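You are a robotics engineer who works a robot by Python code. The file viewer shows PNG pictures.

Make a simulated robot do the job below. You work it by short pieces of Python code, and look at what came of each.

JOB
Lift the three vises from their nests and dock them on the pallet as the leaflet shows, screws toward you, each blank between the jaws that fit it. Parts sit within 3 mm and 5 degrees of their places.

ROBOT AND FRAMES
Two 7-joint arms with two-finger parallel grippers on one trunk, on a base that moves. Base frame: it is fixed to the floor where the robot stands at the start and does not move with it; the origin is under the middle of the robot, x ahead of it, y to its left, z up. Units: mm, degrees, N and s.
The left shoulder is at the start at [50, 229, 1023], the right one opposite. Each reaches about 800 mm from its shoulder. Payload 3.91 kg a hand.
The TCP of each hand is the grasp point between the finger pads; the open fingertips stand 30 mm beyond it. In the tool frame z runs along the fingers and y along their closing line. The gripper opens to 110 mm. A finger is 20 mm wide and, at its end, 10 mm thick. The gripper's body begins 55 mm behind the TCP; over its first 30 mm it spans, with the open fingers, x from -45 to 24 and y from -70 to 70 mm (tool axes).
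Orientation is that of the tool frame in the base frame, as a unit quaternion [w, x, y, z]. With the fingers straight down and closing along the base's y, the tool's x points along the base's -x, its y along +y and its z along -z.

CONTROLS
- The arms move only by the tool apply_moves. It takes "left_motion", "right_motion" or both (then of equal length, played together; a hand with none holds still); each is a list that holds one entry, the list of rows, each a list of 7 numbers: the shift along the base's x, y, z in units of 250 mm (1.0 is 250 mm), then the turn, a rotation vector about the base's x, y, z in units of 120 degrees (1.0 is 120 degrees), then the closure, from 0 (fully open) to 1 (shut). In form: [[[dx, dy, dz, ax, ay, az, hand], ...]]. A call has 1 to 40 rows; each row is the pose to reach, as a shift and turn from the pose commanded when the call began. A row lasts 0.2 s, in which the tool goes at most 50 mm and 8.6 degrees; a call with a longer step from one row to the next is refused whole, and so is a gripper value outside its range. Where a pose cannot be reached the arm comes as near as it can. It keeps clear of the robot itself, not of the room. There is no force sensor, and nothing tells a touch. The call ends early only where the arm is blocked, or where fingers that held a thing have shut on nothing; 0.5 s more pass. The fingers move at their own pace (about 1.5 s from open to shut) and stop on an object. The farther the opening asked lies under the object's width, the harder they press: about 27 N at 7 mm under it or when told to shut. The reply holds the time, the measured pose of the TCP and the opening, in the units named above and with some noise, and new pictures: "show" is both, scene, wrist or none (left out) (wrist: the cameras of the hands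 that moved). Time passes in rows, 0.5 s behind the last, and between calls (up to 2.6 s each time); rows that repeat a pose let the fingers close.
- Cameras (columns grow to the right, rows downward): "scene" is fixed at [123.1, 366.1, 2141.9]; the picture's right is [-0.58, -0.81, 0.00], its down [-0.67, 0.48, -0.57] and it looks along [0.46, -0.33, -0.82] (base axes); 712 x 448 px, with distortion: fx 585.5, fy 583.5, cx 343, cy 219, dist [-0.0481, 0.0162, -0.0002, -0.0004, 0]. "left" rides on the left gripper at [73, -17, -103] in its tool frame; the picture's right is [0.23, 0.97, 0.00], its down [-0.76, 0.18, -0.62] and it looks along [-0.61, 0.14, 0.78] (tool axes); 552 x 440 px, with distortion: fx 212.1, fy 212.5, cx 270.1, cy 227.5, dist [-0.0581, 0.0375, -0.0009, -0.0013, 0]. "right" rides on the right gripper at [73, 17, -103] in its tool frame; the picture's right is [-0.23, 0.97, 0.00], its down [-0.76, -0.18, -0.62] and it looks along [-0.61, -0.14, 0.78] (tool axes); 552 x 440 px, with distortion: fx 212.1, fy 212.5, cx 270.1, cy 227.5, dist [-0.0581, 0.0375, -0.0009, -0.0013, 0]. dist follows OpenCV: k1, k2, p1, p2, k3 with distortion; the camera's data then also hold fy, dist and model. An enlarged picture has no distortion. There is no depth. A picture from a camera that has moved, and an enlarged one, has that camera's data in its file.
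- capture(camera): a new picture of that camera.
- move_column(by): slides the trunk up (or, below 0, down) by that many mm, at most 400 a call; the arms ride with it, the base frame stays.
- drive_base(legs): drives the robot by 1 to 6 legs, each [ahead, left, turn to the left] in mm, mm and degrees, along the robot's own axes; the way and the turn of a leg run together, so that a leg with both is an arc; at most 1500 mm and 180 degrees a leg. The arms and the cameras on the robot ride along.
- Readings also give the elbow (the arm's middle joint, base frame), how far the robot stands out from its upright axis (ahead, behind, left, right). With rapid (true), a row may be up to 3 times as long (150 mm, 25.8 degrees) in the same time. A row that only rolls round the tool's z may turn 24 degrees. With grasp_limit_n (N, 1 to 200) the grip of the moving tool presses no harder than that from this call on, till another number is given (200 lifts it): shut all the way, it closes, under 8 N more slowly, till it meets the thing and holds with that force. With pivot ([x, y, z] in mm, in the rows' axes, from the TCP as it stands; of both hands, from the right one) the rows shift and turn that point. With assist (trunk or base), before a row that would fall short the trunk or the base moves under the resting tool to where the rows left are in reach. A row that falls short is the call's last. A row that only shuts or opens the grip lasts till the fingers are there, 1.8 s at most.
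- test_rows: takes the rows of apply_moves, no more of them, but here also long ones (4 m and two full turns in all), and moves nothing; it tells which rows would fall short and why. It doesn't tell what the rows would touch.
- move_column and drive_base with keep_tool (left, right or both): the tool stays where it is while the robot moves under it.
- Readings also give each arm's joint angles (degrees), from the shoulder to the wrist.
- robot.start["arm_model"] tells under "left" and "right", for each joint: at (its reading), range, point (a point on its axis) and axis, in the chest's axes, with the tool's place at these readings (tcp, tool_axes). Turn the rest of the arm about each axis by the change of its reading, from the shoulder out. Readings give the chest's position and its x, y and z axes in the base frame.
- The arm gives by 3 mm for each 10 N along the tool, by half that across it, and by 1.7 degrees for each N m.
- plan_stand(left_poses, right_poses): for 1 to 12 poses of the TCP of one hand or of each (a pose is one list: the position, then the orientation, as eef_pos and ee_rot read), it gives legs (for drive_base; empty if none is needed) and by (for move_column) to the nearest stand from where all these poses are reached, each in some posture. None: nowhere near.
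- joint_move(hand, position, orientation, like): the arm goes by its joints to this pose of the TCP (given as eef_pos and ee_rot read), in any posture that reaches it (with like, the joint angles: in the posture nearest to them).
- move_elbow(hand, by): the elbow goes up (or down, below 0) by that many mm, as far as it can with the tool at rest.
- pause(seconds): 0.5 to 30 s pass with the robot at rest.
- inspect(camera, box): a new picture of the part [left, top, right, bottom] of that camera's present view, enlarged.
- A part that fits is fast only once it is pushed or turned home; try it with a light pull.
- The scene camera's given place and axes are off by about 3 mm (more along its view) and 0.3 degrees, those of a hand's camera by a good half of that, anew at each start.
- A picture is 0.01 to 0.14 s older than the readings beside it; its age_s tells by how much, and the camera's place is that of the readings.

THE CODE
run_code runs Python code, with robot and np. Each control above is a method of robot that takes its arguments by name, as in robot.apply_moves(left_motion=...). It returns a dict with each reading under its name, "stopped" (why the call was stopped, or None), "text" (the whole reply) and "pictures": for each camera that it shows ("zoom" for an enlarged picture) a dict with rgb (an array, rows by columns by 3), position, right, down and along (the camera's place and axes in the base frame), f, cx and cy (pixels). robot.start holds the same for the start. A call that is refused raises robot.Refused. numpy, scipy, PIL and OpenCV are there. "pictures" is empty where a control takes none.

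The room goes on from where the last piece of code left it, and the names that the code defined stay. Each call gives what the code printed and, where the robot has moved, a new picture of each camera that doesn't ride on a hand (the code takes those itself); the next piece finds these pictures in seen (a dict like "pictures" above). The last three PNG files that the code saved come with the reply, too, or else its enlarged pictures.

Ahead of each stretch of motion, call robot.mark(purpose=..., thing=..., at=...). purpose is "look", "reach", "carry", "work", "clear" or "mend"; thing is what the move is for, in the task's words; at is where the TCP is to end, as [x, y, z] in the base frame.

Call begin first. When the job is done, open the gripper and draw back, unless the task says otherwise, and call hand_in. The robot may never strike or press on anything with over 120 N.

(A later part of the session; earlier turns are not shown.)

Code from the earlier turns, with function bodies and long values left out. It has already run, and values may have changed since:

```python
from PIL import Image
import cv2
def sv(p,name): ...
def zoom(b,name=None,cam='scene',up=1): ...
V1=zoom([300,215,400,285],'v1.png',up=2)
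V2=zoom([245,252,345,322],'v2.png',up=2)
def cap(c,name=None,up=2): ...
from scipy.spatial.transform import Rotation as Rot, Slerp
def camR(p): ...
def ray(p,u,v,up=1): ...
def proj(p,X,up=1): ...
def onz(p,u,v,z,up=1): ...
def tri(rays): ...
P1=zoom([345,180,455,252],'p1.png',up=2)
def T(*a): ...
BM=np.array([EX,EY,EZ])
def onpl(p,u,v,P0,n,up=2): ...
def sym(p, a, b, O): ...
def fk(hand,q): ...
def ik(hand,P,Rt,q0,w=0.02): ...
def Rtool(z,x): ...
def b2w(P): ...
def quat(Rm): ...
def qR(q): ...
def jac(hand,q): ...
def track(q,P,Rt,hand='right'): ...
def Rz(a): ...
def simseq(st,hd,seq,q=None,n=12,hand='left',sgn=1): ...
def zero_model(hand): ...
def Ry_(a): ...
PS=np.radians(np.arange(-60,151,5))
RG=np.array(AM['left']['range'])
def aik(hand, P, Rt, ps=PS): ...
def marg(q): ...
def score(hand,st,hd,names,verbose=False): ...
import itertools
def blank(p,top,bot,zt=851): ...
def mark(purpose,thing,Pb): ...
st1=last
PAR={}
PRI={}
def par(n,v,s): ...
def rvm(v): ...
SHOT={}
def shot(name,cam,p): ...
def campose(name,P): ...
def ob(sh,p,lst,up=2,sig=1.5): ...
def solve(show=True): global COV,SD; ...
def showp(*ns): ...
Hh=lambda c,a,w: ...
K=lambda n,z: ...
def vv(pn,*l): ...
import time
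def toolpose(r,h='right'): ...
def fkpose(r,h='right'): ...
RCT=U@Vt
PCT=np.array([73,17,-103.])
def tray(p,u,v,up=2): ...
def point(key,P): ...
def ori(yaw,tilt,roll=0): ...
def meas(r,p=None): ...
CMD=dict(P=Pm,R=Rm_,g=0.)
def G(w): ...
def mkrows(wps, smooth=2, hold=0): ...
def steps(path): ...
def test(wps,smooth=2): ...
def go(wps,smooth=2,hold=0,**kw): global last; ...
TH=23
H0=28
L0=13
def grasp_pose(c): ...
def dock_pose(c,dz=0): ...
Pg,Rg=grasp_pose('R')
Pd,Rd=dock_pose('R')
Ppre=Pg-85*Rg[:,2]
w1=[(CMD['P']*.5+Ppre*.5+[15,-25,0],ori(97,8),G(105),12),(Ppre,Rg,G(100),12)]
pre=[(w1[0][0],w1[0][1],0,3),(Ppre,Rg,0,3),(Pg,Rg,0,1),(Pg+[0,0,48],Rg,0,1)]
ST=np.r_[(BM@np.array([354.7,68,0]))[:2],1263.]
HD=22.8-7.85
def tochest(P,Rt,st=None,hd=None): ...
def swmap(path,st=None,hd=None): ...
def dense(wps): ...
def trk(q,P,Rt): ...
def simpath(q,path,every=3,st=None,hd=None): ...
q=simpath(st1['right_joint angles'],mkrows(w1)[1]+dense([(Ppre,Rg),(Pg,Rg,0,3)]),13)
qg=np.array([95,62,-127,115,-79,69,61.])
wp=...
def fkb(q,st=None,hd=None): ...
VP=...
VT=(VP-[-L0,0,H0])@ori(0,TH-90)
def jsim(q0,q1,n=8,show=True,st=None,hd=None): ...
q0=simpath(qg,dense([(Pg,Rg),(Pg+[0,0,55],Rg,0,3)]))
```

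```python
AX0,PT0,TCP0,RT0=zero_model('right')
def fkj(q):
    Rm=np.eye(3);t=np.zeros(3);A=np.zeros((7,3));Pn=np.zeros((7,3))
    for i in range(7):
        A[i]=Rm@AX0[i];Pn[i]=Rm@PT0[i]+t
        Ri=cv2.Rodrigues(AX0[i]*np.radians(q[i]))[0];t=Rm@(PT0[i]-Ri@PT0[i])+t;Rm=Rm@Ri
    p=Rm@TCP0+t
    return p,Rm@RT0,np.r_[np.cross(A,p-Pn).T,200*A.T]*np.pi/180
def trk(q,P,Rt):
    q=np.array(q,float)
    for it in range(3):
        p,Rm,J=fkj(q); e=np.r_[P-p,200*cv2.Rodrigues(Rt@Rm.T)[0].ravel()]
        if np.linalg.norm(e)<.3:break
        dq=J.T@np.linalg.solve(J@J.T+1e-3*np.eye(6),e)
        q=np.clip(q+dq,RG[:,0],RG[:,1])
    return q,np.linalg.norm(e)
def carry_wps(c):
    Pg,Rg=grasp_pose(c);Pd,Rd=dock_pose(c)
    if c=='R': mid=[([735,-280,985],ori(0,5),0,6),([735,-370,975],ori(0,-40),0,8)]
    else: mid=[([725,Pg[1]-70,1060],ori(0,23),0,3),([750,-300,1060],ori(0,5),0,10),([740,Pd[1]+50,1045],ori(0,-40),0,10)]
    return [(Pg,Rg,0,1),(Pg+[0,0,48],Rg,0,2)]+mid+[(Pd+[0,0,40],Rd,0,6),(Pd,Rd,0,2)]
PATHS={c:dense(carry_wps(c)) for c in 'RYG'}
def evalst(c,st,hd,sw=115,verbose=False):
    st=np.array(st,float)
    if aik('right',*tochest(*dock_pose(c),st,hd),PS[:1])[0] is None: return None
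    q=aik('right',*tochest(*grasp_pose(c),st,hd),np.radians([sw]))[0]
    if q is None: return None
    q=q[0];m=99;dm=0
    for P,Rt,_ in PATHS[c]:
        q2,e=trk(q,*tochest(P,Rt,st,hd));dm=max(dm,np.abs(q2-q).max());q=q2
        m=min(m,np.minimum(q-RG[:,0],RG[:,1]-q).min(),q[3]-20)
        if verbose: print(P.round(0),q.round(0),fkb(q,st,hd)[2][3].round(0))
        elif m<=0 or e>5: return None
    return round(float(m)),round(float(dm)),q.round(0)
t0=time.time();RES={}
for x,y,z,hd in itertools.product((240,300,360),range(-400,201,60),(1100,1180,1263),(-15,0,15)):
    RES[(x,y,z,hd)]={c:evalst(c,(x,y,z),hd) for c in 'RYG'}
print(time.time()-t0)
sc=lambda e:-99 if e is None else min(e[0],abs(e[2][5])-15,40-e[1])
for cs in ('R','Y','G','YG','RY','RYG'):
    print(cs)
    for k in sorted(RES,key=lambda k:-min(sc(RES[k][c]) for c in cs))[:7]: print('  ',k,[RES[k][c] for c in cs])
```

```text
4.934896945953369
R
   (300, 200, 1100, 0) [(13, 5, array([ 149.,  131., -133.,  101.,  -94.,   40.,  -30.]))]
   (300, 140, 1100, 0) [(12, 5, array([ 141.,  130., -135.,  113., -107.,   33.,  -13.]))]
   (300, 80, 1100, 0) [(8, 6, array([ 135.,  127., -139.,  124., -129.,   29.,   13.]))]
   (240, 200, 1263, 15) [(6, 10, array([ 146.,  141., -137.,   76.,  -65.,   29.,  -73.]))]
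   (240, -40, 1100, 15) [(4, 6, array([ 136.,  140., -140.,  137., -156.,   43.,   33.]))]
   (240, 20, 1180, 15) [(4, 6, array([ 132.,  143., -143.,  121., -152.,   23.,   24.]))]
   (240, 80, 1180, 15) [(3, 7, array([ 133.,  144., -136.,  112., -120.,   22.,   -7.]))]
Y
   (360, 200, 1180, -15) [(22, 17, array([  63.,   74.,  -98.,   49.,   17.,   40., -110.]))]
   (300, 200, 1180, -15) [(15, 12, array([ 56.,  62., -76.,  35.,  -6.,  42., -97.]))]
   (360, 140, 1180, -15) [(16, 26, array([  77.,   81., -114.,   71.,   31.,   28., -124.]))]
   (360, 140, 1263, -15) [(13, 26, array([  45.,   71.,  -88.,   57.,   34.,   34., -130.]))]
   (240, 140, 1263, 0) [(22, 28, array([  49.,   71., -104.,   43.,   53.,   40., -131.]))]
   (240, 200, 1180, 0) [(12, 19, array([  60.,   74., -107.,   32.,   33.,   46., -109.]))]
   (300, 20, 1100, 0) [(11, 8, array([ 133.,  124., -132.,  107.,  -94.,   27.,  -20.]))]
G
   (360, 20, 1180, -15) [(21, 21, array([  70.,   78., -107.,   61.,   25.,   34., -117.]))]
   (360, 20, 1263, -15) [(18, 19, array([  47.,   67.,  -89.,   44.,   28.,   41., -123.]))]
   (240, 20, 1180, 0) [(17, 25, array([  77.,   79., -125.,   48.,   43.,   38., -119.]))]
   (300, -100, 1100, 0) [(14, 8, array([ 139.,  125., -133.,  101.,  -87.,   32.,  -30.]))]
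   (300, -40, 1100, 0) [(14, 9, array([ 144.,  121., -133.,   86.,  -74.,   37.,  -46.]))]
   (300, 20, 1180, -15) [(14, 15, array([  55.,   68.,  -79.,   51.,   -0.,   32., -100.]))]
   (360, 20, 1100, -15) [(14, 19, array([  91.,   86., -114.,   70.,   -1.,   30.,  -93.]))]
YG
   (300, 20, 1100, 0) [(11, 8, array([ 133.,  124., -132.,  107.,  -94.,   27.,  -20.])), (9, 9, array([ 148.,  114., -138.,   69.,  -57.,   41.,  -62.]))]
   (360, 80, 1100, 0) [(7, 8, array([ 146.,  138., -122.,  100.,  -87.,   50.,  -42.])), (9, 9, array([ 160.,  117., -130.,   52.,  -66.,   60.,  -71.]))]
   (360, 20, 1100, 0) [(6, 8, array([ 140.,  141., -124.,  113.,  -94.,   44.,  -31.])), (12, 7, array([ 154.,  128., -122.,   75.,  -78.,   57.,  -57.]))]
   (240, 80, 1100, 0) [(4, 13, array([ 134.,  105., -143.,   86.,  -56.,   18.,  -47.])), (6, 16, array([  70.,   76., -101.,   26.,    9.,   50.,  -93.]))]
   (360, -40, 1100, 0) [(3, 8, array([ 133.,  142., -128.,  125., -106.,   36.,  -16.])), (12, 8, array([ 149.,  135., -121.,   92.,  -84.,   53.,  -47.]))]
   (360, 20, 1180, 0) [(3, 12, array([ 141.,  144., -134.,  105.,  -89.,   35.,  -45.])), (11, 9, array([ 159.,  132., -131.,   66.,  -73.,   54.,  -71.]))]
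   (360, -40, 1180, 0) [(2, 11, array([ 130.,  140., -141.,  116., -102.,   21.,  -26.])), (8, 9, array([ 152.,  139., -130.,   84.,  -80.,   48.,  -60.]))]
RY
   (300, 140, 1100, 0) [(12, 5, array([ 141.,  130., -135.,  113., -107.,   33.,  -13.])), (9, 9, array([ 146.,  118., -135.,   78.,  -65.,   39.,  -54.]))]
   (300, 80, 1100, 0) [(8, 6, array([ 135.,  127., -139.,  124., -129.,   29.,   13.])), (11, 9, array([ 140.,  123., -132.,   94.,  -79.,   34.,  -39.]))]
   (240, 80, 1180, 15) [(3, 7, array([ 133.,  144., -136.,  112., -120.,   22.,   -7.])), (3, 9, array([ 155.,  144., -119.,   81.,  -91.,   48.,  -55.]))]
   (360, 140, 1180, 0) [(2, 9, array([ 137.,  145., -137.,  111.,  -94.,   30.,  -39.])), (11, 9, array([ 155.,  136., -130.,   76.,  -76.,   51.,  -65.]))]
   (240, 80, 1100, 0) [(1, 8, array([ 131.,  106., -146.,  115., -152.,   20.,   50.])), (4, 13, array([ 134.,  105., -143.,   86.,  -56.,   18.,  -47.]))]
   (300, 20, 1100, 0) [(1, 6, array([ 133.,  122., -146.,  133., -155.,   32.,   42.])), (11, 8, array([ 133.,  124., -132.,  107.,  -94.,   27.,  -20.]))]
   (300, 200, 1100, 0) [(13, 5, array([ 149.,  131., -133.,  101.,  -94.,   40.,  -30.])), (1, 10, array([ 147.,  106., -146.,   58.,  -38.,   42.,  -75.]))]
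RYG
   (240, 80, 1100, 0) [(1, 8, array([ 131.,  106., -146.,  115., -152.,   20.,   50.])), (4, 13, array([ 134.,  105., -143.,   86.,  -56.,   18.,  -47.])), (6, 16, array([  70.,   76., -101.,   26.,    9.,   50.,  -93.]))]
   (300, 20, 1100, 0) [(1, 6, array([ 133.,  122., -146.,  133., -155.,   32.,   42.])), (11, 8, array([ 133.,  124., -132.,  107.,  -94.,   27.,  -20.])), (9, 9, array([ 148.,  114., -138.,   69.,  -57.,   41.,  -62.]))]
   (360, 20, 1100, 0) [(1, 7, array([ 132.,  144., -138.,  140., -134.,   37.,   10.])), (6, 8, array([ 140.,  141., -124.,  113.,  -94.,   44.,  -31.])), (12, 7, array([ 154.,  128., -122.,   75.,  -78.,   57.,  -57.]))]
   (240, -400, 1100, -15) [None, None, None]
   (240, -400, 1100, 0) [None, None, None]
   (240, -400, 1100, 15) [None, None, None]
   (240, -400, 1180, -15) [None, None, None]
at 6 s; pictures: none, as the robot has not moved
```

```python
RES={}
for x,y,z,hd in itertools.product((280,310,335,360),range(-20,101,20),(1030,1060,1090,1120),(-10,-5,0,5)):
    RES[(x,y,z,hd)]={c:evalst(c,(x,y,z),hd,sw=112) for c in 'RYG'}
for k in sorted(RES,key=lambda k:-min(sc(RES[k][c]) for c in 'RYG'))[:15]: print('  ',k,[RES[k][c] for c in 'RYG'])
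k=max(RES,key=lambda k:min(sc(RES[k][c]) for c in 'RYG'))
evalst('R',k[:3],k[3],112,True);evalst('Y',k[:3],k[3],112,True)
```

```text
,   97.,  -69.,   27.,  -41.])), (10, 18, array([ 108.,   89., -135.,   49.,    7.,   45.,  -96.]))]
   (280, 20, 1090, 5) [(8, 6, array([ 132.,  129., -139.,  133., -147.,   35.,   32.])), (9, 7, array([ 136.,  131., -126.,  107.,  -97.,   35.,  -21.])), (10, 8, array([ 151.,  120., -127.,   68.,  -70.,   49.,  -58.]))]
   (280, 40, 1090, 5) [(11, 6, array([ 133.,  131., -136.,  130., -138.,   35.,   23.])), (8, 8, array([ 138.,  130., -126.,  102.,  -93.,   37.,  -27.])), (9, 8, array([ 152.,  116., -130.,   60.,  -64.,   50.,  -63.]))]
   (280, 80, 1090, 0) [(9, 6, array([ 130.,  118., -138.,  122., -136.,   25.,   27.])), (9, 10, array([ 134.,  115., -133.,   92.,  -72.,   27.,  -39.])), (8, 20, array([  97.,   86., -131.,   40.,   14.,   47.,  -97.]))]
   (310, 40, 1090, 0) [(8, 6, array([ 130.,  125., -139.,  132., -143.,   31.,   30.])), (10, 8, array([ 132.,  125., -128.,  105.,  -88.,   30.,  -27.])), (10, 9, array([ 145.,  111., -137.,   64.,  -50.,   44.,  -67.]))]
   (335, 60, 1120, 0) [(8, 6, array([ 130.,  134., -139.,  129., -132.,   27.,   12.])), (11, 9, array([ 139.,  132., -129.,  101.,  -84.,   36.,  -40.])), (8, 8, array([ 154.,  115., -139.,   56.,  -53.,   50.,  -73.]))]
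   (335, 100, 1090, -5) [(11, 6, array([ 129.,  122., -136.,  123., -122.,   25.,   10.])), (8, 10, array([ 133.,  115., -132.,   92.,  -64.,   30.,  -47.])), (9, 19, array([  89.,   83., -122.,   37.,   14.,   52.,  -98.]))]
   (280, 60, 1090, 5) [(13, 6, array([ 135.,  133., -134.,  127., -131.,   35.,   13.])), (7, 8, array([ 141.,  130., -125.,   98.,  -89.,   39.,  -32.])), (8, 8, array([ 153.,  112., -135.,   52.,  -56.,   51.,  -69.]))]
   (310, 40, 1120, 5) [(7, 6, array([ 131.,  140., -137.,  131., -136.,   31.,   13.])), (8, 9, array([ 141.,  139., -125.,  103.,  -92.,   41.,  -35.])), (12, 8, array([ 156.,  124., -125.,   61.,  -73.,   56.,  -65.]))]
   (310, 80, 1090, -5) [(7, 6, array([ 127.,  112., -140.,  124., -141.,   22.,   35.])), (10, 12, array([ 128.,  109., -134.,   94.,  -62.,   22.,  -44.])), (9, 18, array([  89.,   84., -118.,   44.,    8.,   45.,  -95.]))]
   (335, 60, 1090, 0) [(10, 6, array([ 133.,  136., -134.,  132., -126.,   35.,    8.])), (7, 8, array([ 138.,  131., -125.,  103.,  -85.,   39.,  -35.])), (8, 8, array([ 150.,  114., -133.,   59.,  -56.,   51.,  -68.]))]
   (360, 80, 1090, -10) [(8, 6, array([ 125.,  114., -139.,  128., -137.,   22.,   30.])), (10, 13, array([ 125.,  109., -133.,   98.,  -58.,   22.,  -48.])), (10, 17, array([  91.,   85., -117.,   50.,    4.,   45.,  -95.]))]
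   (280, 0, 1090, 5) [(6, 6, array([ 131.,  126., -141.,  135., -155.,   36.,   42.])), (11, 8, array([ 134.,  131., -127.,  111., -102.,   32.,  -15.])), (11, 8, array([ 149.,  123., -126.,   74.,  -74.,   47.,  -53.]))]
   (280, 40, 1120, 5) [(6, 6, array([ 131.,  130., -141.,  127., -146.,   28.,   29.])), (13, 9, array([ 139.,  131., -130.,  100.,  -90.,   33.,  -32.])), (12, 8, array([ 154.,  117., -135.,   57.,  -61.,   48.,  -68.]))]
   (310, 20, 1090, 0) [(6, 6, array([ 129.,  123., -141.,  135., -152.,   33.,   40.])), (11, 8, array([ 130.,  125., -128.,  109.,  -93.,   28.,  -20.])), (11, 9, array([ 144.,  115., -133.,   71.,  -58.,   42.,  -61.]))]
[ 721. -168.  959.] [ 116.   41. -118.   97.  -55.   94.   43.] [ 572. -361. 1191.]
[ 721. -168.  983.] [ 119.   41. -117.   97.  -54.   97.   43.] [ 568. -361. 1200.]
[ 723. -187.  983.] [ 120.   44. -118.   98.  -57.   97.   42.] [ 555. -373. 1199.]
[ 725. -206.  984.] [ 121.   47. -118.   99.  -59.   96.   40.] [ 542. -385. 1197.]
[ 728. -224.  984.] [ 122.   50. -119.  100.  -62.   95.   38.] [ 528. -396. 1194.]
[ 730. -243.  984.] [ 123.   54. -119.  101.  -65.   94.   36.] [ 515. -406. 1190.]
[ 733. -261.  985.] [ 124.   57. -119.  101.  -68.   93.   34.] [ 501. -415. 1185.]
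[ 735. -280.  985.] [ 125.   60. -120.  102.  -71.   92.   32.] [ 487. -424. 1179.]
[ 735. -291.  984.] [ 126.   64. -120.  105.  -75.   89.   32.] [ 468. -434. 1171.]
[ 735. -302.  982.] [ 127.   69. -120.  108.  -79.   86.   32.] [ 449. -443. 1161.]
[ 735. -314.  981.] [ 128.   73. -120.  112.  -84.   83.   31.] [ 429. -451. 1148.]
[ 735. -325.  980.] [ 129.   78. -120.  114.  -88.   79.   30.] [ 409. -457. 1134.]
[ 735. -336.  979.] [ 129.   82. -120.  117.  -93.   76.   29.] [ 389. -461. 1119.]
[ 735. -348.  978.] [ 129.   87. -120.  119.  -97.   72.   28.] [ 369. -463. 1103.]
[ 735. -359.  976.] [ 129.   92. -120.  121. -101.   67.   26.] [ 349. -463. 1087.]
[ 735. -370.  975.] [ 129.   96. -120.  122. -104.   62.   24.] [ 330. -461. 1071.]
[ 731. -373.  971.] [ 128.  101. -121.  124. -108.   58.   24.] [ 313. -457. 1057.]
[ 727. -376.  967.] [ 128.  105. -122.  126. -112.   53.   23.] [ 296. -452. 1044.]
[ 723. -379.  963.] [ 127.  109. -123.  127. -115.   48.   22.] [ 280. -445. 1031.]
[ 718. -382.  959.] [ 127.  112. -125.  129. -118.   43.   21.] [ 265. -438. 1019.]
[ 714. -385.  955.] [ 127.  116. -127.  129. -121.   37.   20.] [ 250. -429. 1008.]
[ 710. -388.  951.] [ 127.  119. -129.  129. -124.   31.   19.] [ 238. -420.  997.]
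[ 710. -388.  931.] [ 128.  120. -133.  128. -128.   28.   20.] [ 236. -418.  992.]
[ 710. -388.  911.] [ 129.  121. -137.  127. -131.   26.   20.] [ 236. -415.  987.]
[720. 132. 958.] [ 107.   -4. -104.   72.  -48.   90.   66.] [ 664. -136. 1173.]
[720. 132. 982.] [ 109.   -4. -103.   71.  -47.   93.   66.] [ 660. -136. 1184.]
[ 722.  108. 1008.] [ 111.   -0. -102.   74.  -45.   95.   66.] [ 656. -157. 1198.]
[ 723.   85. 1034.] [ 114.    4. -100.   75.  -44.   98.   65.] [ 650. -177. 1211.]
[ 725.   62. 1060.] [116.   7. -99.  76. -43. 101.  64.] [ 643. -195. 1222.]
[ 728.   25. 1060.] [ 117.   13. -100.   81.  -45.  101.   63.] [ 634. -228. 1225.]
[ 730.  -11. 1060.] [ 118.   19. -101.   85.  -47.  101.   61.] [ 624. -259. 1225.]
[ 732.  -47. 1060.] [ 118.   25. -102.   89.  -50.  101.   58.] [ 610. -288. 1224.]
[ 735.  -83. 1060.] [ 119.   31. -102.   92.  -52.  102.   55.] [ 596. -314. 1221.]
[ 738. -119. 1060.] [ 120.   36. -103.   93.  -55.  103.   52.] [ 579. -338. 1217.]
[ 740. -155. 1060.] [ 120.   41. -104.   94.  -58.  103.   48.] [ 562. -360. 1211.]
[ 742. -192. 1060.] [ 121.   46. -104.   95.  -61.  104.   44.] [ 545. -378. 1204.]
[ 745. -228. 1060.] [ 122.   50. -105.   94.  -64.  105.   39.] [ 528. -394. 1197.]
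[ 748. -264. 1060.] [ 122.   54. -105.   93.  -67.  106.   34.] [ 512. -407. 1190.]
[ 750. -300. 1060.] [ 122.   58. -106.   91.  -70.  106.   28.] [ 498. -417. 1183.]
[ 749. -319. 1058.] [ 123.   62. -106.   93.  -74.  104.   26.] [ 480. -428. 1175.]
[ 748. -338. 1057.] [ 124.   66. -105.   95.  -77.  101.   24.] [ 463. -437. 1166.]
[ 747. -356. 1056.] [ 124.   70. -105.   96.  -80.   98.   21.] [ 445. -445. 1156.]
[ 746. -375. 1054.] [ 125.   74. -105.   98.  -82.   95.   19.] [ 428. -452. 1145.]
[ 745. -394. 1052.] [ 125.   78. -104.   99.  -85.   92.   16.] [ 411. -456. 1135.]
[ 744. -413. 1051.] [ 125.   81. -104.   99.  -86.   88.   13.] [ 395. -460. 1124.]
[ 743. -432. 1050.] [ 125.   85. -104.   99.  -88.   84.   10.] [ 379. -462. 1113.]
[ 742. -450. 1048.] [ 125.   88. -104.   99.  -89.   80.    6.] [ 364. -463. 1103.]
[ 741. -469. 1046.] [ 125.   91. -104.   99.  -89.   76.    3.] [ 350. -463. 1093.]
[ 740. -488. 1045.] [ 125.   94. -104.   98.  -89.   71.   -1.] [ 338. -462. 1084.]
[ 735. -496. 1029.] [ 124.   98. -105.  100.  -89.   64.   -4.] [ 319. -459. 1071.]
[ 730. -505. 1014.] [ 123.  102. -108.  101.  -89.   57.   -7.] [ 301. -455. 1059.]
[ 725. -513.  998.] [ 123.  106. -110.  102.  -87.   50.  -11.] [ 285. -450. 1048.]
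[ 720. -521.  982.] [ 123.  109. -114.  101.  -84.   43.  -17.] [ 272. -444. 1037.]
[ 715. -530.  967.] [ 124.  112. -118.  101.  -80.   36.  -24.] [ 262. -438. 1026.]
[ 710. -538.  951.] [ 127.  115. -123.   99.  -73.   32.  -34.] [ 255. -432. 1011.]
[ 710. -538.  931.] [ 129.  116. -127.   98.  -71.   29.  -38.] [ 255. -431. 1006.]
[ 710. -538.  911.] [ 131.  116. -131.   97.  -69.   27.  -41.] [ 256. -429. 1000.]
at 6 s; pictures: none, as the robot has not moved
```

```python
for k in ((315,55,1090,1),(315,60,1095,1),(325,55,1090,0)): print(k,[evalst(c,k[:3],k[3],sw=112) for c in 'RYG'])
mark('reach','red vise',Pg)
r=robot.drive_base(legs=[[-40,43,-14]]); print(r['text']); st2a=r
r=robot.move_column(by=-170); print(r['text']); last=st2=r
CR2=cap('right','cr.png')
```

```text
(315, 55, 1090, 1) [(11, 6, array([ 132.,  132., -136.,  131., -132.,   33.,   16.])), (8, 8, array([ 137.,  129., -126.,  102.,  -86.,   36.,  -32.])), (9, 8, array([ 149.,  112., -135.,   59.,  -53.,   48.,  -68.]))]
(315, 60, 1095, 1) [(11, 6, array([ 132.,  132., -136.,  129., -131.,   32.,   14.])), (8, 8, array([ 137.,  129., -127.,  101.,  -85.,   36.,  -34.])), (9, 8, array([ 150.,  111., -138.,   56.,  -50.,   49.,  -71.]))]
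(325, 55, 1090, 0) [(10, 6, array([ 132.,  132., -136.,  131., -132.,   33.,   15.])), (8, 8, array([ 136.,  128., -126.,  103.,  -86.,   36.,  -32.])), (9, 8, array([ 148.,  112., -135.,   60.,  -52.,   48.,  -69.]))]
clock: 7.5
left_eef_pos: [651.6, 327.8, 1353.9]
left_ee_rot: [0.001, -0.078, 0.997, 0.0]
left_width: 109.9
left_joint angles: [124.3, 39.8, -81.6, 96.6, -57.6, 115.1, -113.7]
left_elbow: [490.7, 543.2, 1407.3]
right_eef_pos: [648.8, 13.2, 1367.4]
right_ee_rot: [0.0, -0.077, 0.997, 0.0]
right_width: 110.0
right_joint angles: [125.3, 35.6, -75.1, 102.1, -50.9, 115.1, -100.5]
right_elbow: [625.2, -251.7, 1419.7]
trunk travel left (down, up): [-483.0, 20.0]
robot x, y, heading: [303.7, 94.2, 8.9]
stands out: [425.0, 295.0, 477.0, 460.0]
chest position: [304.5, 96.2, 1263.1]
chest axes: [[0.9878, 0.1557, -0.0008], [-0.1557, 0.9878, 0.0002], [0.0008, -0.0001, 1.0]]
clock: 10.2
left_eef_pos: [650.8, 326.1, 1185.3]
left_ee_rot: [0.002, -0.078, 0.997, 0.0]
left_width: 109.9
left_joint angles: [124.4, 39.8, -81.5, 96.6, -57.6, 115.2, -113.6]
left_elbow: [492.0, 542.8, 1237.0]
right_eef_pos: [647.8, 13.5, 1198.5]
right_ee_rot: [0.0, -0.078, 0.997, 0.0]
right_width: 110.0
right_joint angles: [125.4, 35.6, -75.2, 102.1, -50.9, 115.1, -100.6]
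right_elbow: [622.6, -251.2, 1250.8]
trunk travel left (down, up): [-313.0, 190.0]
robot x, y, heading: [303.5, 94.2, 8.8]
stands out: [423.0, 295.0, 478.0, 460.0]
chest position: [305.1, 95.4, 1092.9]
chest axes: [[0.9878, 0.1555, 0.0], [-0.1555, 0.9878, 0.0], [0.0, 0.0, 1.0]]
at 10 s; pictures: scene, cr.png
```

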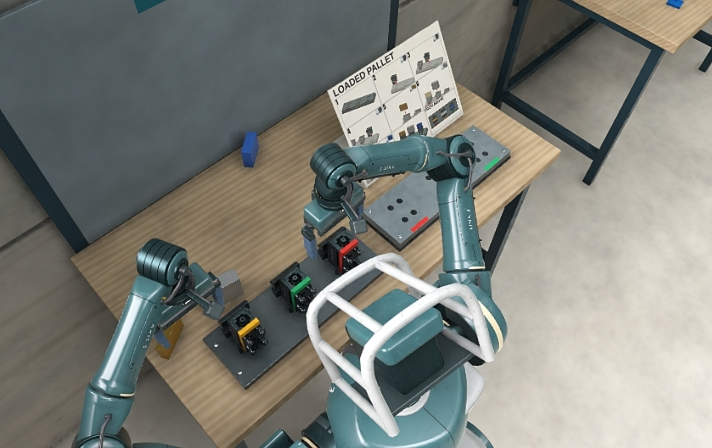

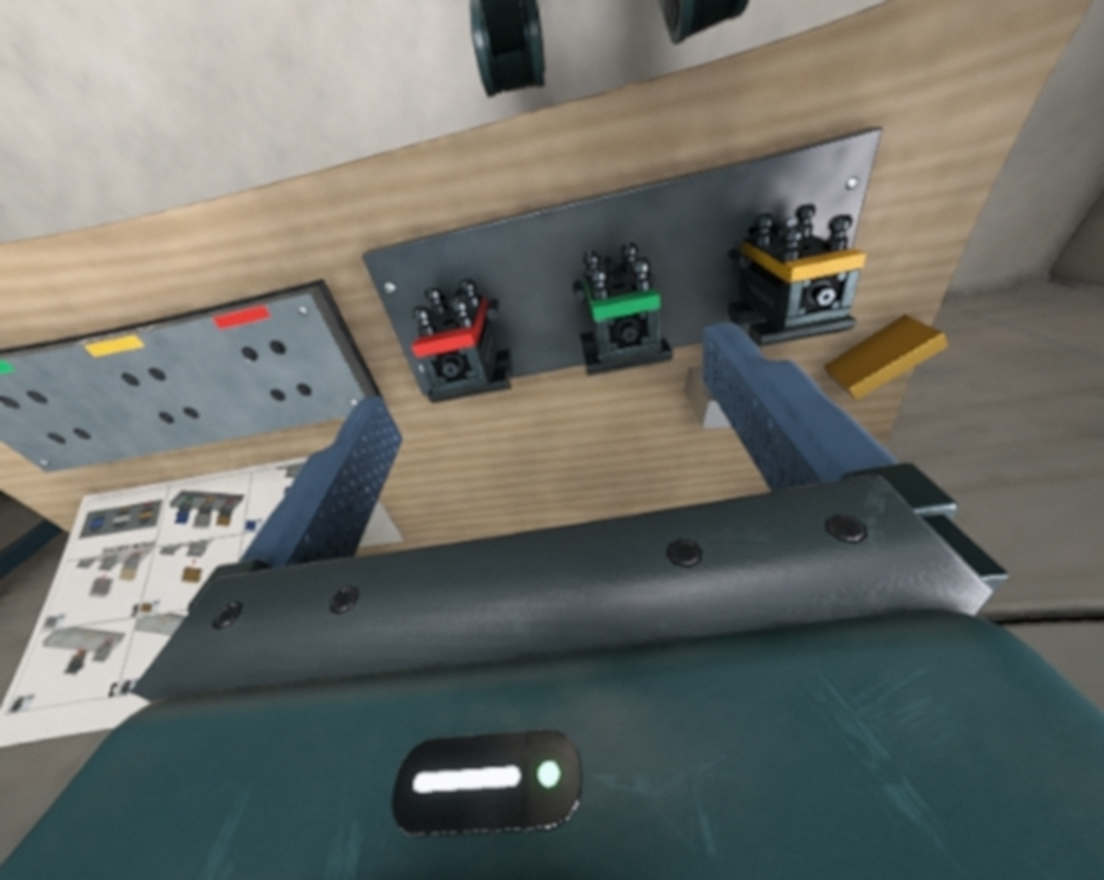

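```python
ST=np.r_[(BM@np.array([304.3,95.2,0]))[:2],1093.];HD=8.95-7.85
Pm,Rm_=meas(st2,CR2);Pm=(2*Pm+meas(st2a)[0]-[0,0,170])/3;CMD.update(P=Pm,R=Rm_,g=0.);print(Pm)
w1=[(CMD['P']*.5+Ppre*.5+[0,0,-10],ori(91,6),G(105),11),(Ppre,Rg,G(100),11)]
test(w1)
pre=[(w1[0][0],w1[0][1],0,3),(Ppre,Rg,0,3),(Pg,Rg,0,1)]
test(pre+carry_wps('R')[1:]+[(Pd+[-30,0,70],Rd,0,2)],0)
q=simpath(st2['right_joint angles'],mkrows(w1)[1]+dense([(Ppre,Rg),(Pg,Rg,0,3)]),6)
q=simpath(q,PATHS['R'],6)
```

```text
[ 644.19  -75.08 1197.79]
(24, np.float64(11.4), np.float64(8.4)) every row is in reach
(33, np.float64(85.0), np.float64(30.7)) every row is in reach
6 [ 669.  -96. 1151.] [127.  40. -86. 107. -56. 109. -67.] 0.3 elz 1244
12 [ 699. -122. 1096.] [127.  43. -99. 108. -61. 103. -25.] 0.0 elz 1237
18 [ 729. -147. 1050.] [ 125.   40. -111.   98.  -57.  103.   13.] 0.0 elz 1230
24 [ 754. -168. 1013.] [ 121.   39. -119.   87.  -51.  101.   42.] 0.0 elz 1215
27 [ 721. -168.  935.] [ 116.   44. -123.   99.  -56.   90.   46.] 0.0 elz 1188
6 [ 730. -243.  984.] [ 127.   57. -123.  103.  -65.   93.   40.] 0.0 elz 1193
12 [ 735. -325.  980.] [ 135.   83. -124.  118.  -91.   82.   35.] 0.0 elz 1124
18 [ 727. -376.  967.] [ 135.  113. -125.  130. -117.   61.   25.] 0.0 elz 1012
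24 [ 710. -388.  911.] [ 134.  133. -137.  131. -133.   34.   15.] 0.0 elz 944
at 10 s; pictures: scene
```

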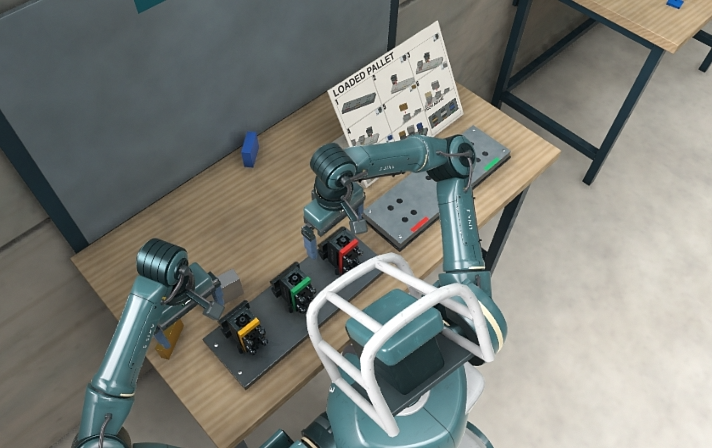

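```python
mark('reach','red vise',Pg)
r=go(w1);st3=r
CR3=cap('right','cr.png')
Z=zoom([280,190,420,290],'a.png','scene',2)
```

```text
rows (24, np.float64(11.4), np.float64(8.4))
stopped None t 15.2 P [ 752.64 -168.47 1013.7 ] err [-1.21 -0.07  0.65] [ 0.11  0.24 -0.03] w 101.0 q [127.6, 35.8, -129.9, 87.4, -44.5, 96.2, 37.8] elbow [ 586.91 -339.64 1241.7 ] chest [305.2, 95.3, 1093.1]
at 15 s; pictures: scene, cr.png, a.png
```

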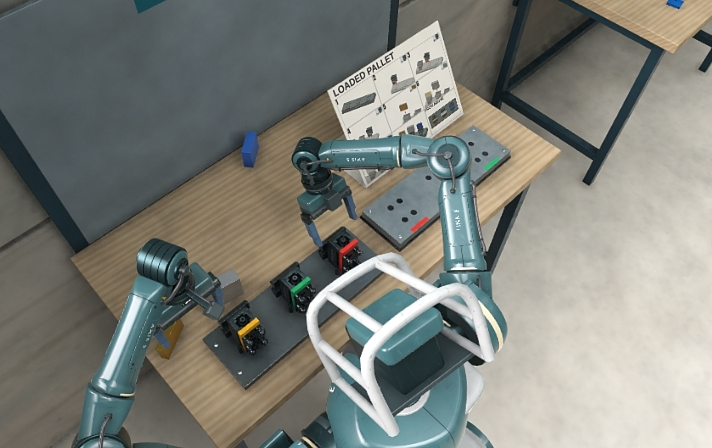

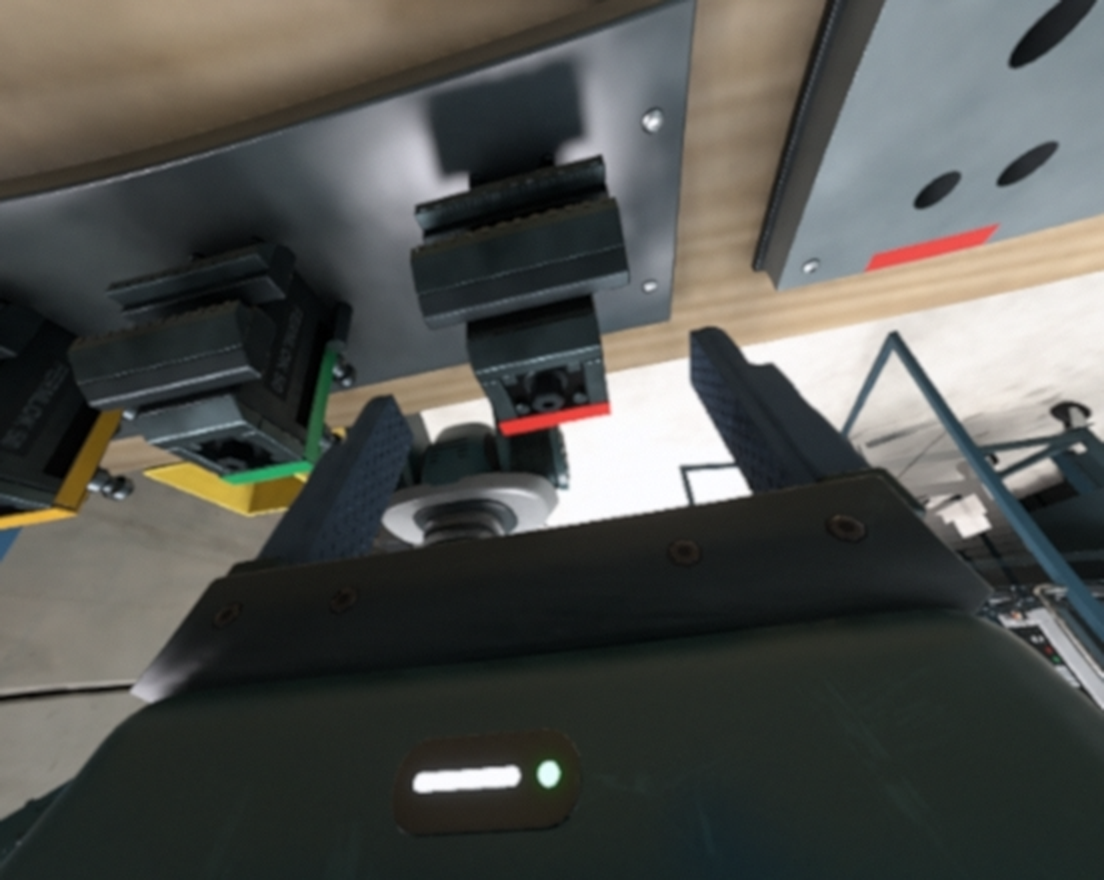

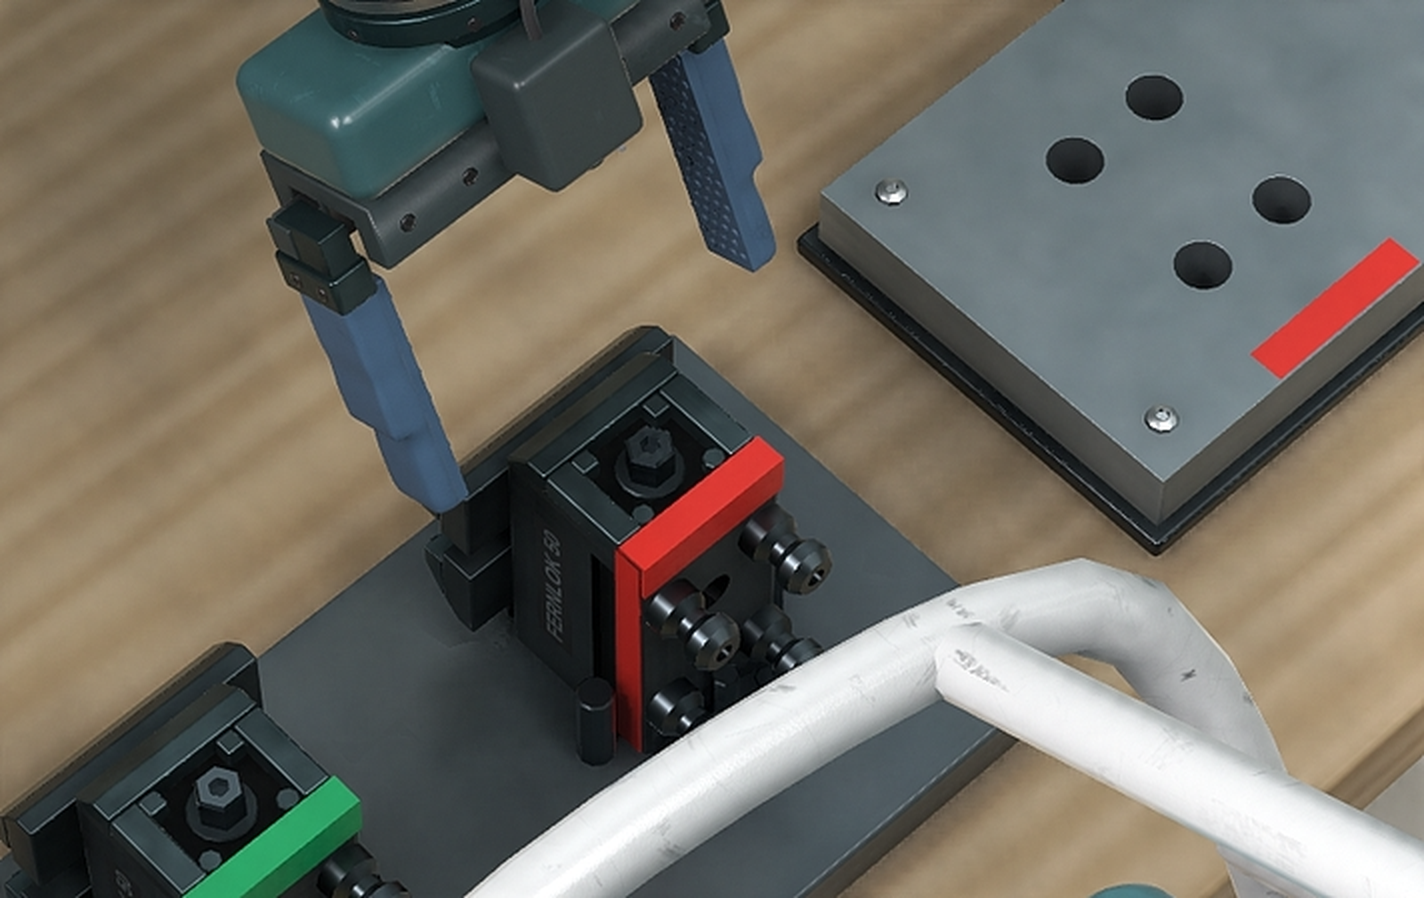

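```python
def shot2(name,r,p):
    P,Rt=meas(r,p);SHOT[name]=('right',P+Rt@PCT,Rt@RCT);par('s_'+name,[0]*6,[.55,.55,.55,.08,.08,.08])
def pj(sh,p,X,up=2):
    o,Rc=campose(sh,PAR);c=(np.atleast_2d(X)-o)@Rc;return (c[:,:2]/c[:,2:]*p['f']+[p['cx'],p['cy']]+.5)*up-.5
def show(p,name,gamma=.6,up=2,pts=None):
    a=(255*(p['rgb']/255.)**gamma).astype(np.uint8);a=cv2.resize(a,None,fx=up,fy=up,interpolation=cv2.INTER_CUBIC)
    if pts is not None:
        for u,v in pts:
            if abs(u)<5000 and abs(v)<5000: cv2.circle(a,(int(round(u*16)),int(round(v*16))),48,(255,0,255),1,cv2.LINE_AA,4)
    Image.fromarray(a).save(name)
shot2('R3',st3,CR3)
C1=zoom([195,70,325,170],None,'right');show(C1,'a.png')
C2=zoom([215,130,345,230],None,'right');show(C2,'b.png')
C3=zoom([370,0,552,150],None,'right');show(C3,'c.png',.9)
for k in [('b0',1),('b0',-1),('b1',1),('b1',-1),('hex',1),('jt',1,-1),('jt',-1,-1)]: print(k,pj('R3',C2,point(('v','nR')+k,PAR)),pj('R3',C1,point(('v','nR')+k,PAR)))
for k in [Hh('R',-1,1),Hh('R',-1,-1),('pf','Y','cn',1),('pf','R','mi',1)]: print(k,pj('R3',C3,point(k,PAR)))
```

```text
('b0', 1) [[323.96 749.79]] [[ 494.25 1254.59]]
('b0', -1) [[771.54 665.27]] [[ 939.05 1170.59]]
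('b1', 1) [[298.11 703.63]] [[ 468.55 1208.71]]
('b1', -1) [[765.92 613.27]] [[ 933.47 1118.91]]
('hex', 1) [[506.74 628.93]] [[ 675.89 1134.47]]
('jt', 1, -1) [[  8.26 311.42]] [[180.5  818.94]]
('jt', -1, -1) [[848.93 116.45]] [[1015.96  625.17]]
('hole', 'R', -1, 1) [[622.05 548.64]]
('hole', 'R', -1, -1) [[850.42 493.89]]
('pf', 'Y', 'cn', 1) [[155.32 840.32]]
('pf', 'R', 'mi', 1) [[447.7  727.72]]
at 15 s; pictures: a.png, b.png, c.png
```

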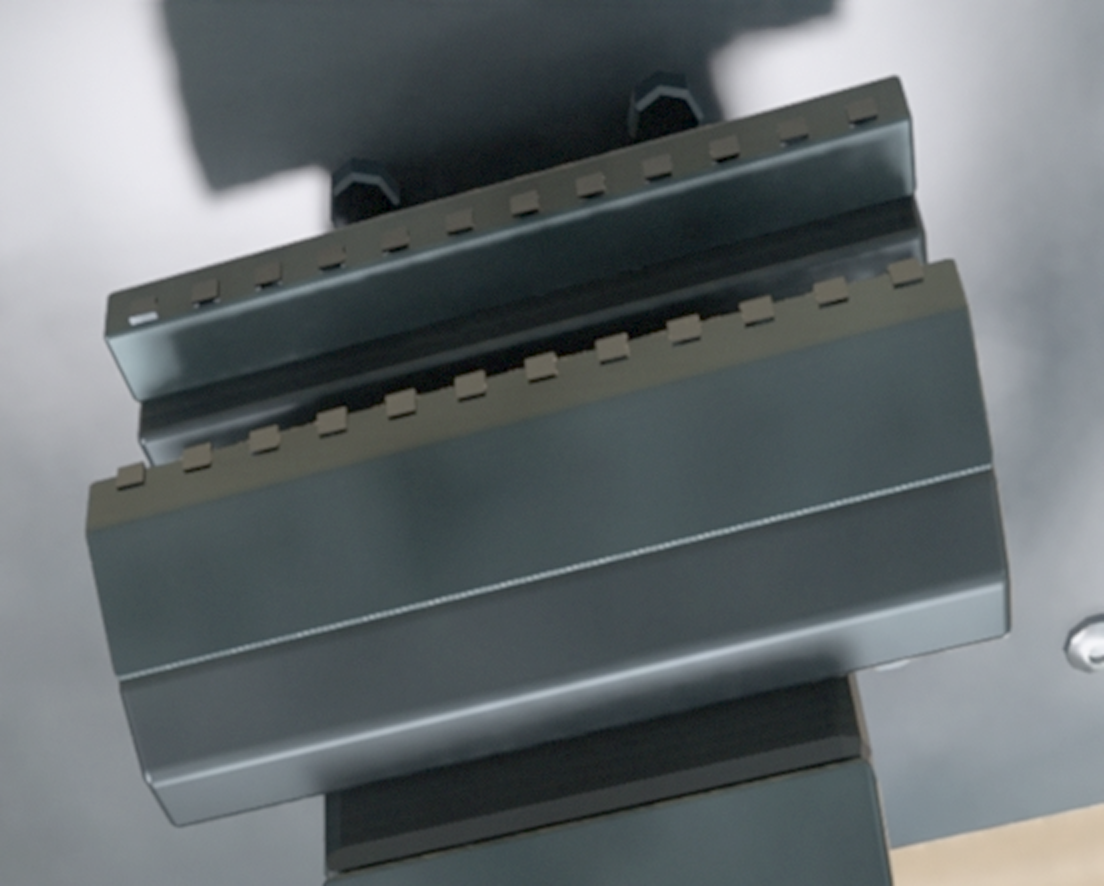

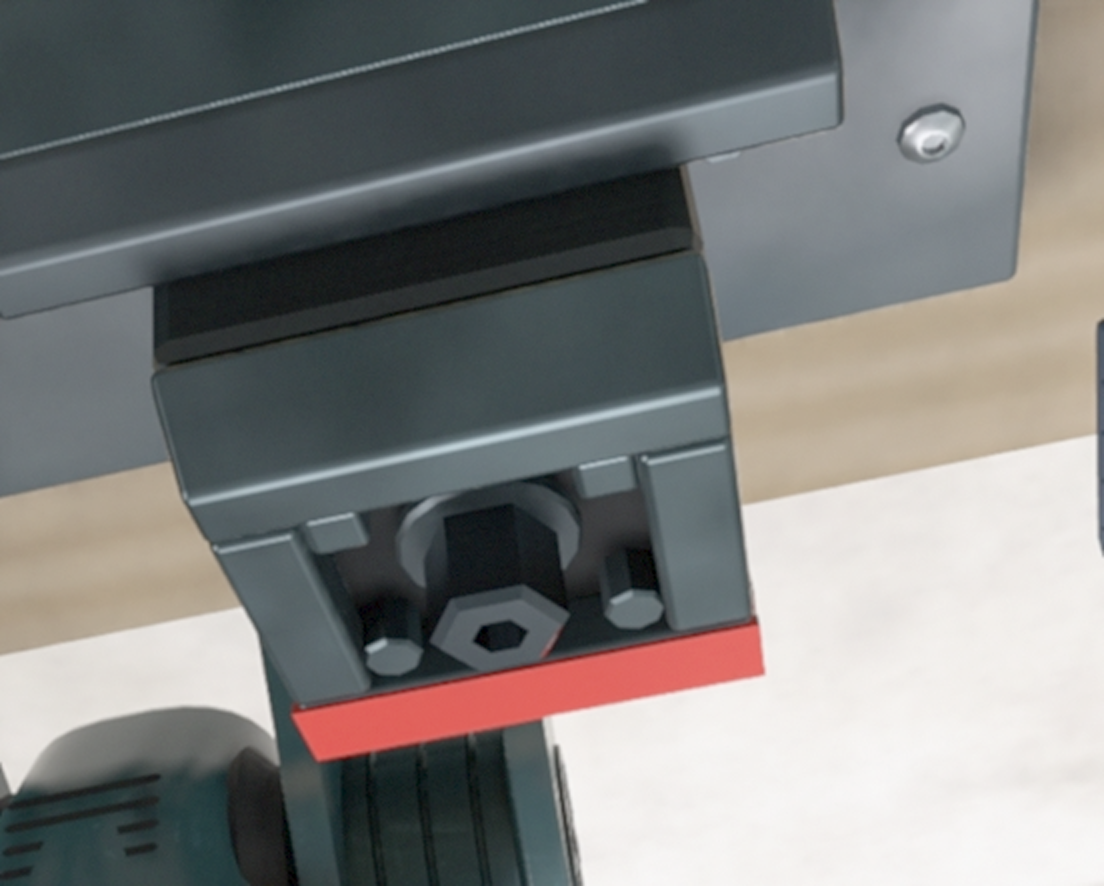

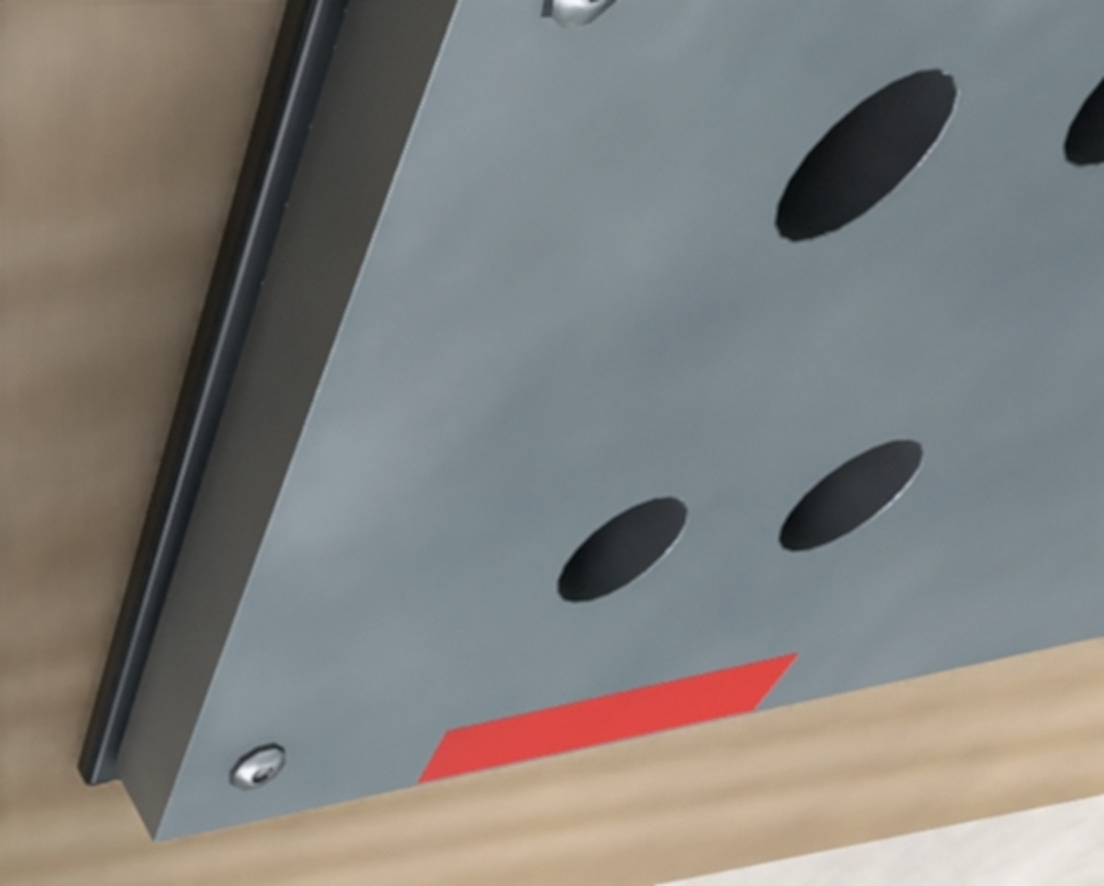

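```python
for k,v in dict(j0=[0,38,75],j1=[6,38,75],j2=[18,38,68],js=[0,38,68],jl=[-5,38,68]).items(): par('v_'+k,v,5)
PRI['v_j0'][1][0]=.01;PRI['g'][1][0]=3
ob('R3',C1,vv('nR',(('j0',1,-1),89,483),(('j0',-1,-1),954,259),(('j1',1,-1),86,533),(('j1',-1,-1),968,307),(('j2',1,-1),118,678),(('j2',-1,-1),994,465),(('jt',1,-1),174,828),(('jt',-1,-1),1012,634),
 (('j1',1,1),108,295),(('j1',-1,1),899,75),(('j0',1,1),104,338),(('j0',-1,1),912,118),(('js',1,1),135,404),(('js',-1,1),916,194),(('jl',1,1),138,440),(('jl',-1,1),924,232)),sig=2)
ob('R3',C2,vv('nR',(('b0',1),319,761),(('b0',-1),765,673),(('b1',1),291,713),(('b1',-1),759,622),(('hex',1),501,636))+[(K('nsr','ns'),934,144),(K('ncr','np'),1016,277)])
ob('R3',C3,[(Hh('R',-1,1),622,550),(Hh('R',-1,-1),851,495.5),(Hh('R',1,1),866,156),(('pf','Y','cn',1),156,842),(('pf','R','mi',1),447,730),(('pf','R','mi',-1),798,653),(('pf','R','mo',1),417,783)])
ob('S',V1,vv('nR',(('j1',1,-1),297,380),(('j0',1,-1),298,400),(('j0',1,1),302,462),(('j2',1,-1),320,375)),sig=2.5)
ob('S',V2,vv('nG',(('j1',1,-1),387,374),(('j0',1,-1),390,394),(('j0',1,1),406,468)),sig=2.5)
solve();showp('m_right','m_scene','s_R3','fin','pt_pinR','nR','nG','nY','pal','z_np','z_tab','g','joff',*[n for n in PAR if n[:2]=='v_'])
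def toolest(sh):
    o,Rc=SHOT[sh][1:];s=PAR['s_'+sh];Rt=rvm(s[3:])@Rc@RCT.T;return o+s[:3]-Rt@PCT,Rt
P,Rt=toolest('R3');print(P-CMD['P'],np.degrees(Rot.from_matrix(Rt@CMD['R'].T).as_rotvec()))
print('hole dia',np.linalg.norm(onz(P1,731,494,883,2)-onz(P1,813,494,883,2)))
```

```text
rms 0.55
m_right [-0.32  0.45  2.27 -0.03  0.14 -0.07] +- [0.33 0.84 0.91 0.07 0.07 0.06]
m_scene [ 0.41 -0.84  1.3   0.08 -0.03 -0.08] +- [1.49 1.48 1.61 0.06 0.07 0.07]
s_R3 [-0.1  -0.12 -0.38  0.02 -0.03  0.03] +- [0.52 0.48 0.45 0.06 0.07 0.06]
fin [ 0.08  9.55 55.14 27.04] +- [0.28 0.1  0.26 1.35]
pt_pinR [ 704.41 -134.57  904.6 ] +- [0.7  0.64 1.76]
nR [ 692.68 -167.97  922.4    -0.09    0.01    0.1 ] +- [0.56 0.46 1.19 0.09 0.12 0.1 ]
nG [691.38 -17.5  924.25  -0.15   0.09  -0.06] +- [1.25 0.9  2.78 0.13 0.13 0.15]
nY [692.23 131.72 921.82  -0.12   0.03   0.13] +- [0.64 0.54 1.22 0.09 0.12 0.11]
pal [ 723.67 -537.58  883.21    0.1 ] +- [0.79 0.69 1.23 0.08]
z_np [870.22] +- [1.23]
z_tab [851.18] +- [1.39]
g [10.77 17.68 13.97] +- [0.15 0.37 0.36]
joff [0.31] +- [0.29]
v_b0 [-50.92  25.3    0.  ] +- [0.24 0.07 0.01]
v_b1 [-50.84  25.33  10.01] +- [0.25 0.07 0.11]
v_e [-48.  25.  40.] +- [5. 5. 5.]
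v_hex [-56.79   0.    24.83] +- [0.28 0.01 0.13]
v_stud [ 25.98  16.97 -21.61] +- [0.05 0.04 0.17]
v_jt [23.75 38.08 56.31] +- [0.25 0.08 0.14]
v_j0 [ 0.   38.33 74.73] +- [0.01 0.11 0.2 ]
v_j1 [ 6.85 38.23 74.83] +- [0.2  0.12 0.21]
v_j2 [16.96 38.21 67.71] +- [0.42 0.17 0.31]
v_js [-1.03 38.08 68.67] +- [1.32 0.32 0.79]
v_jl [-5.26 38.03 67.68] +- [1.27 0.31 0.79]
[-1.16 -0.41  0.76] [ 0.09  0.26 -0.08]
hole dia 17.26805677175599
at 15 s; pictures: none, as the robot has not moved
```

```python
CMD['P']=CMD['P']+[-.6,-.2,.4];CMD['R']=rvm([.04,.12,-.04])@CMD['R']
Pg,Rg=grasp_pose('R');mark('reach','red vise',Pg)
r=go([(Pg-15*Rg[:,2],Rg,G(84),3),(Pg,Rg,G(70),2),(Pg,Rg,G(70),2),(Pg,Rg,1,1)],smooth=1);st4=r
CR4=cap('right','cr.png')
Z4=zoom([290,205,400,280],'a.png','scene',2)
```

```text
rows (9, np.float64(23.2), np.float64(0.0))
stopped None t 17.9 P [ 719.87 -168.2   933.9 ] err [-0.81 -0.22 -1.5 ] [-0.12  0.15  0.02] w 49.9 q [117.2, 43.2, -124.5, 99.1, -55.3, 88.8, 45.6] elbow [ 587.3  -369.78 1193.4 ] chest [305.2, 95.4, 1093.4]
at 18 s; pictures: scene, cr.png, a.png
```

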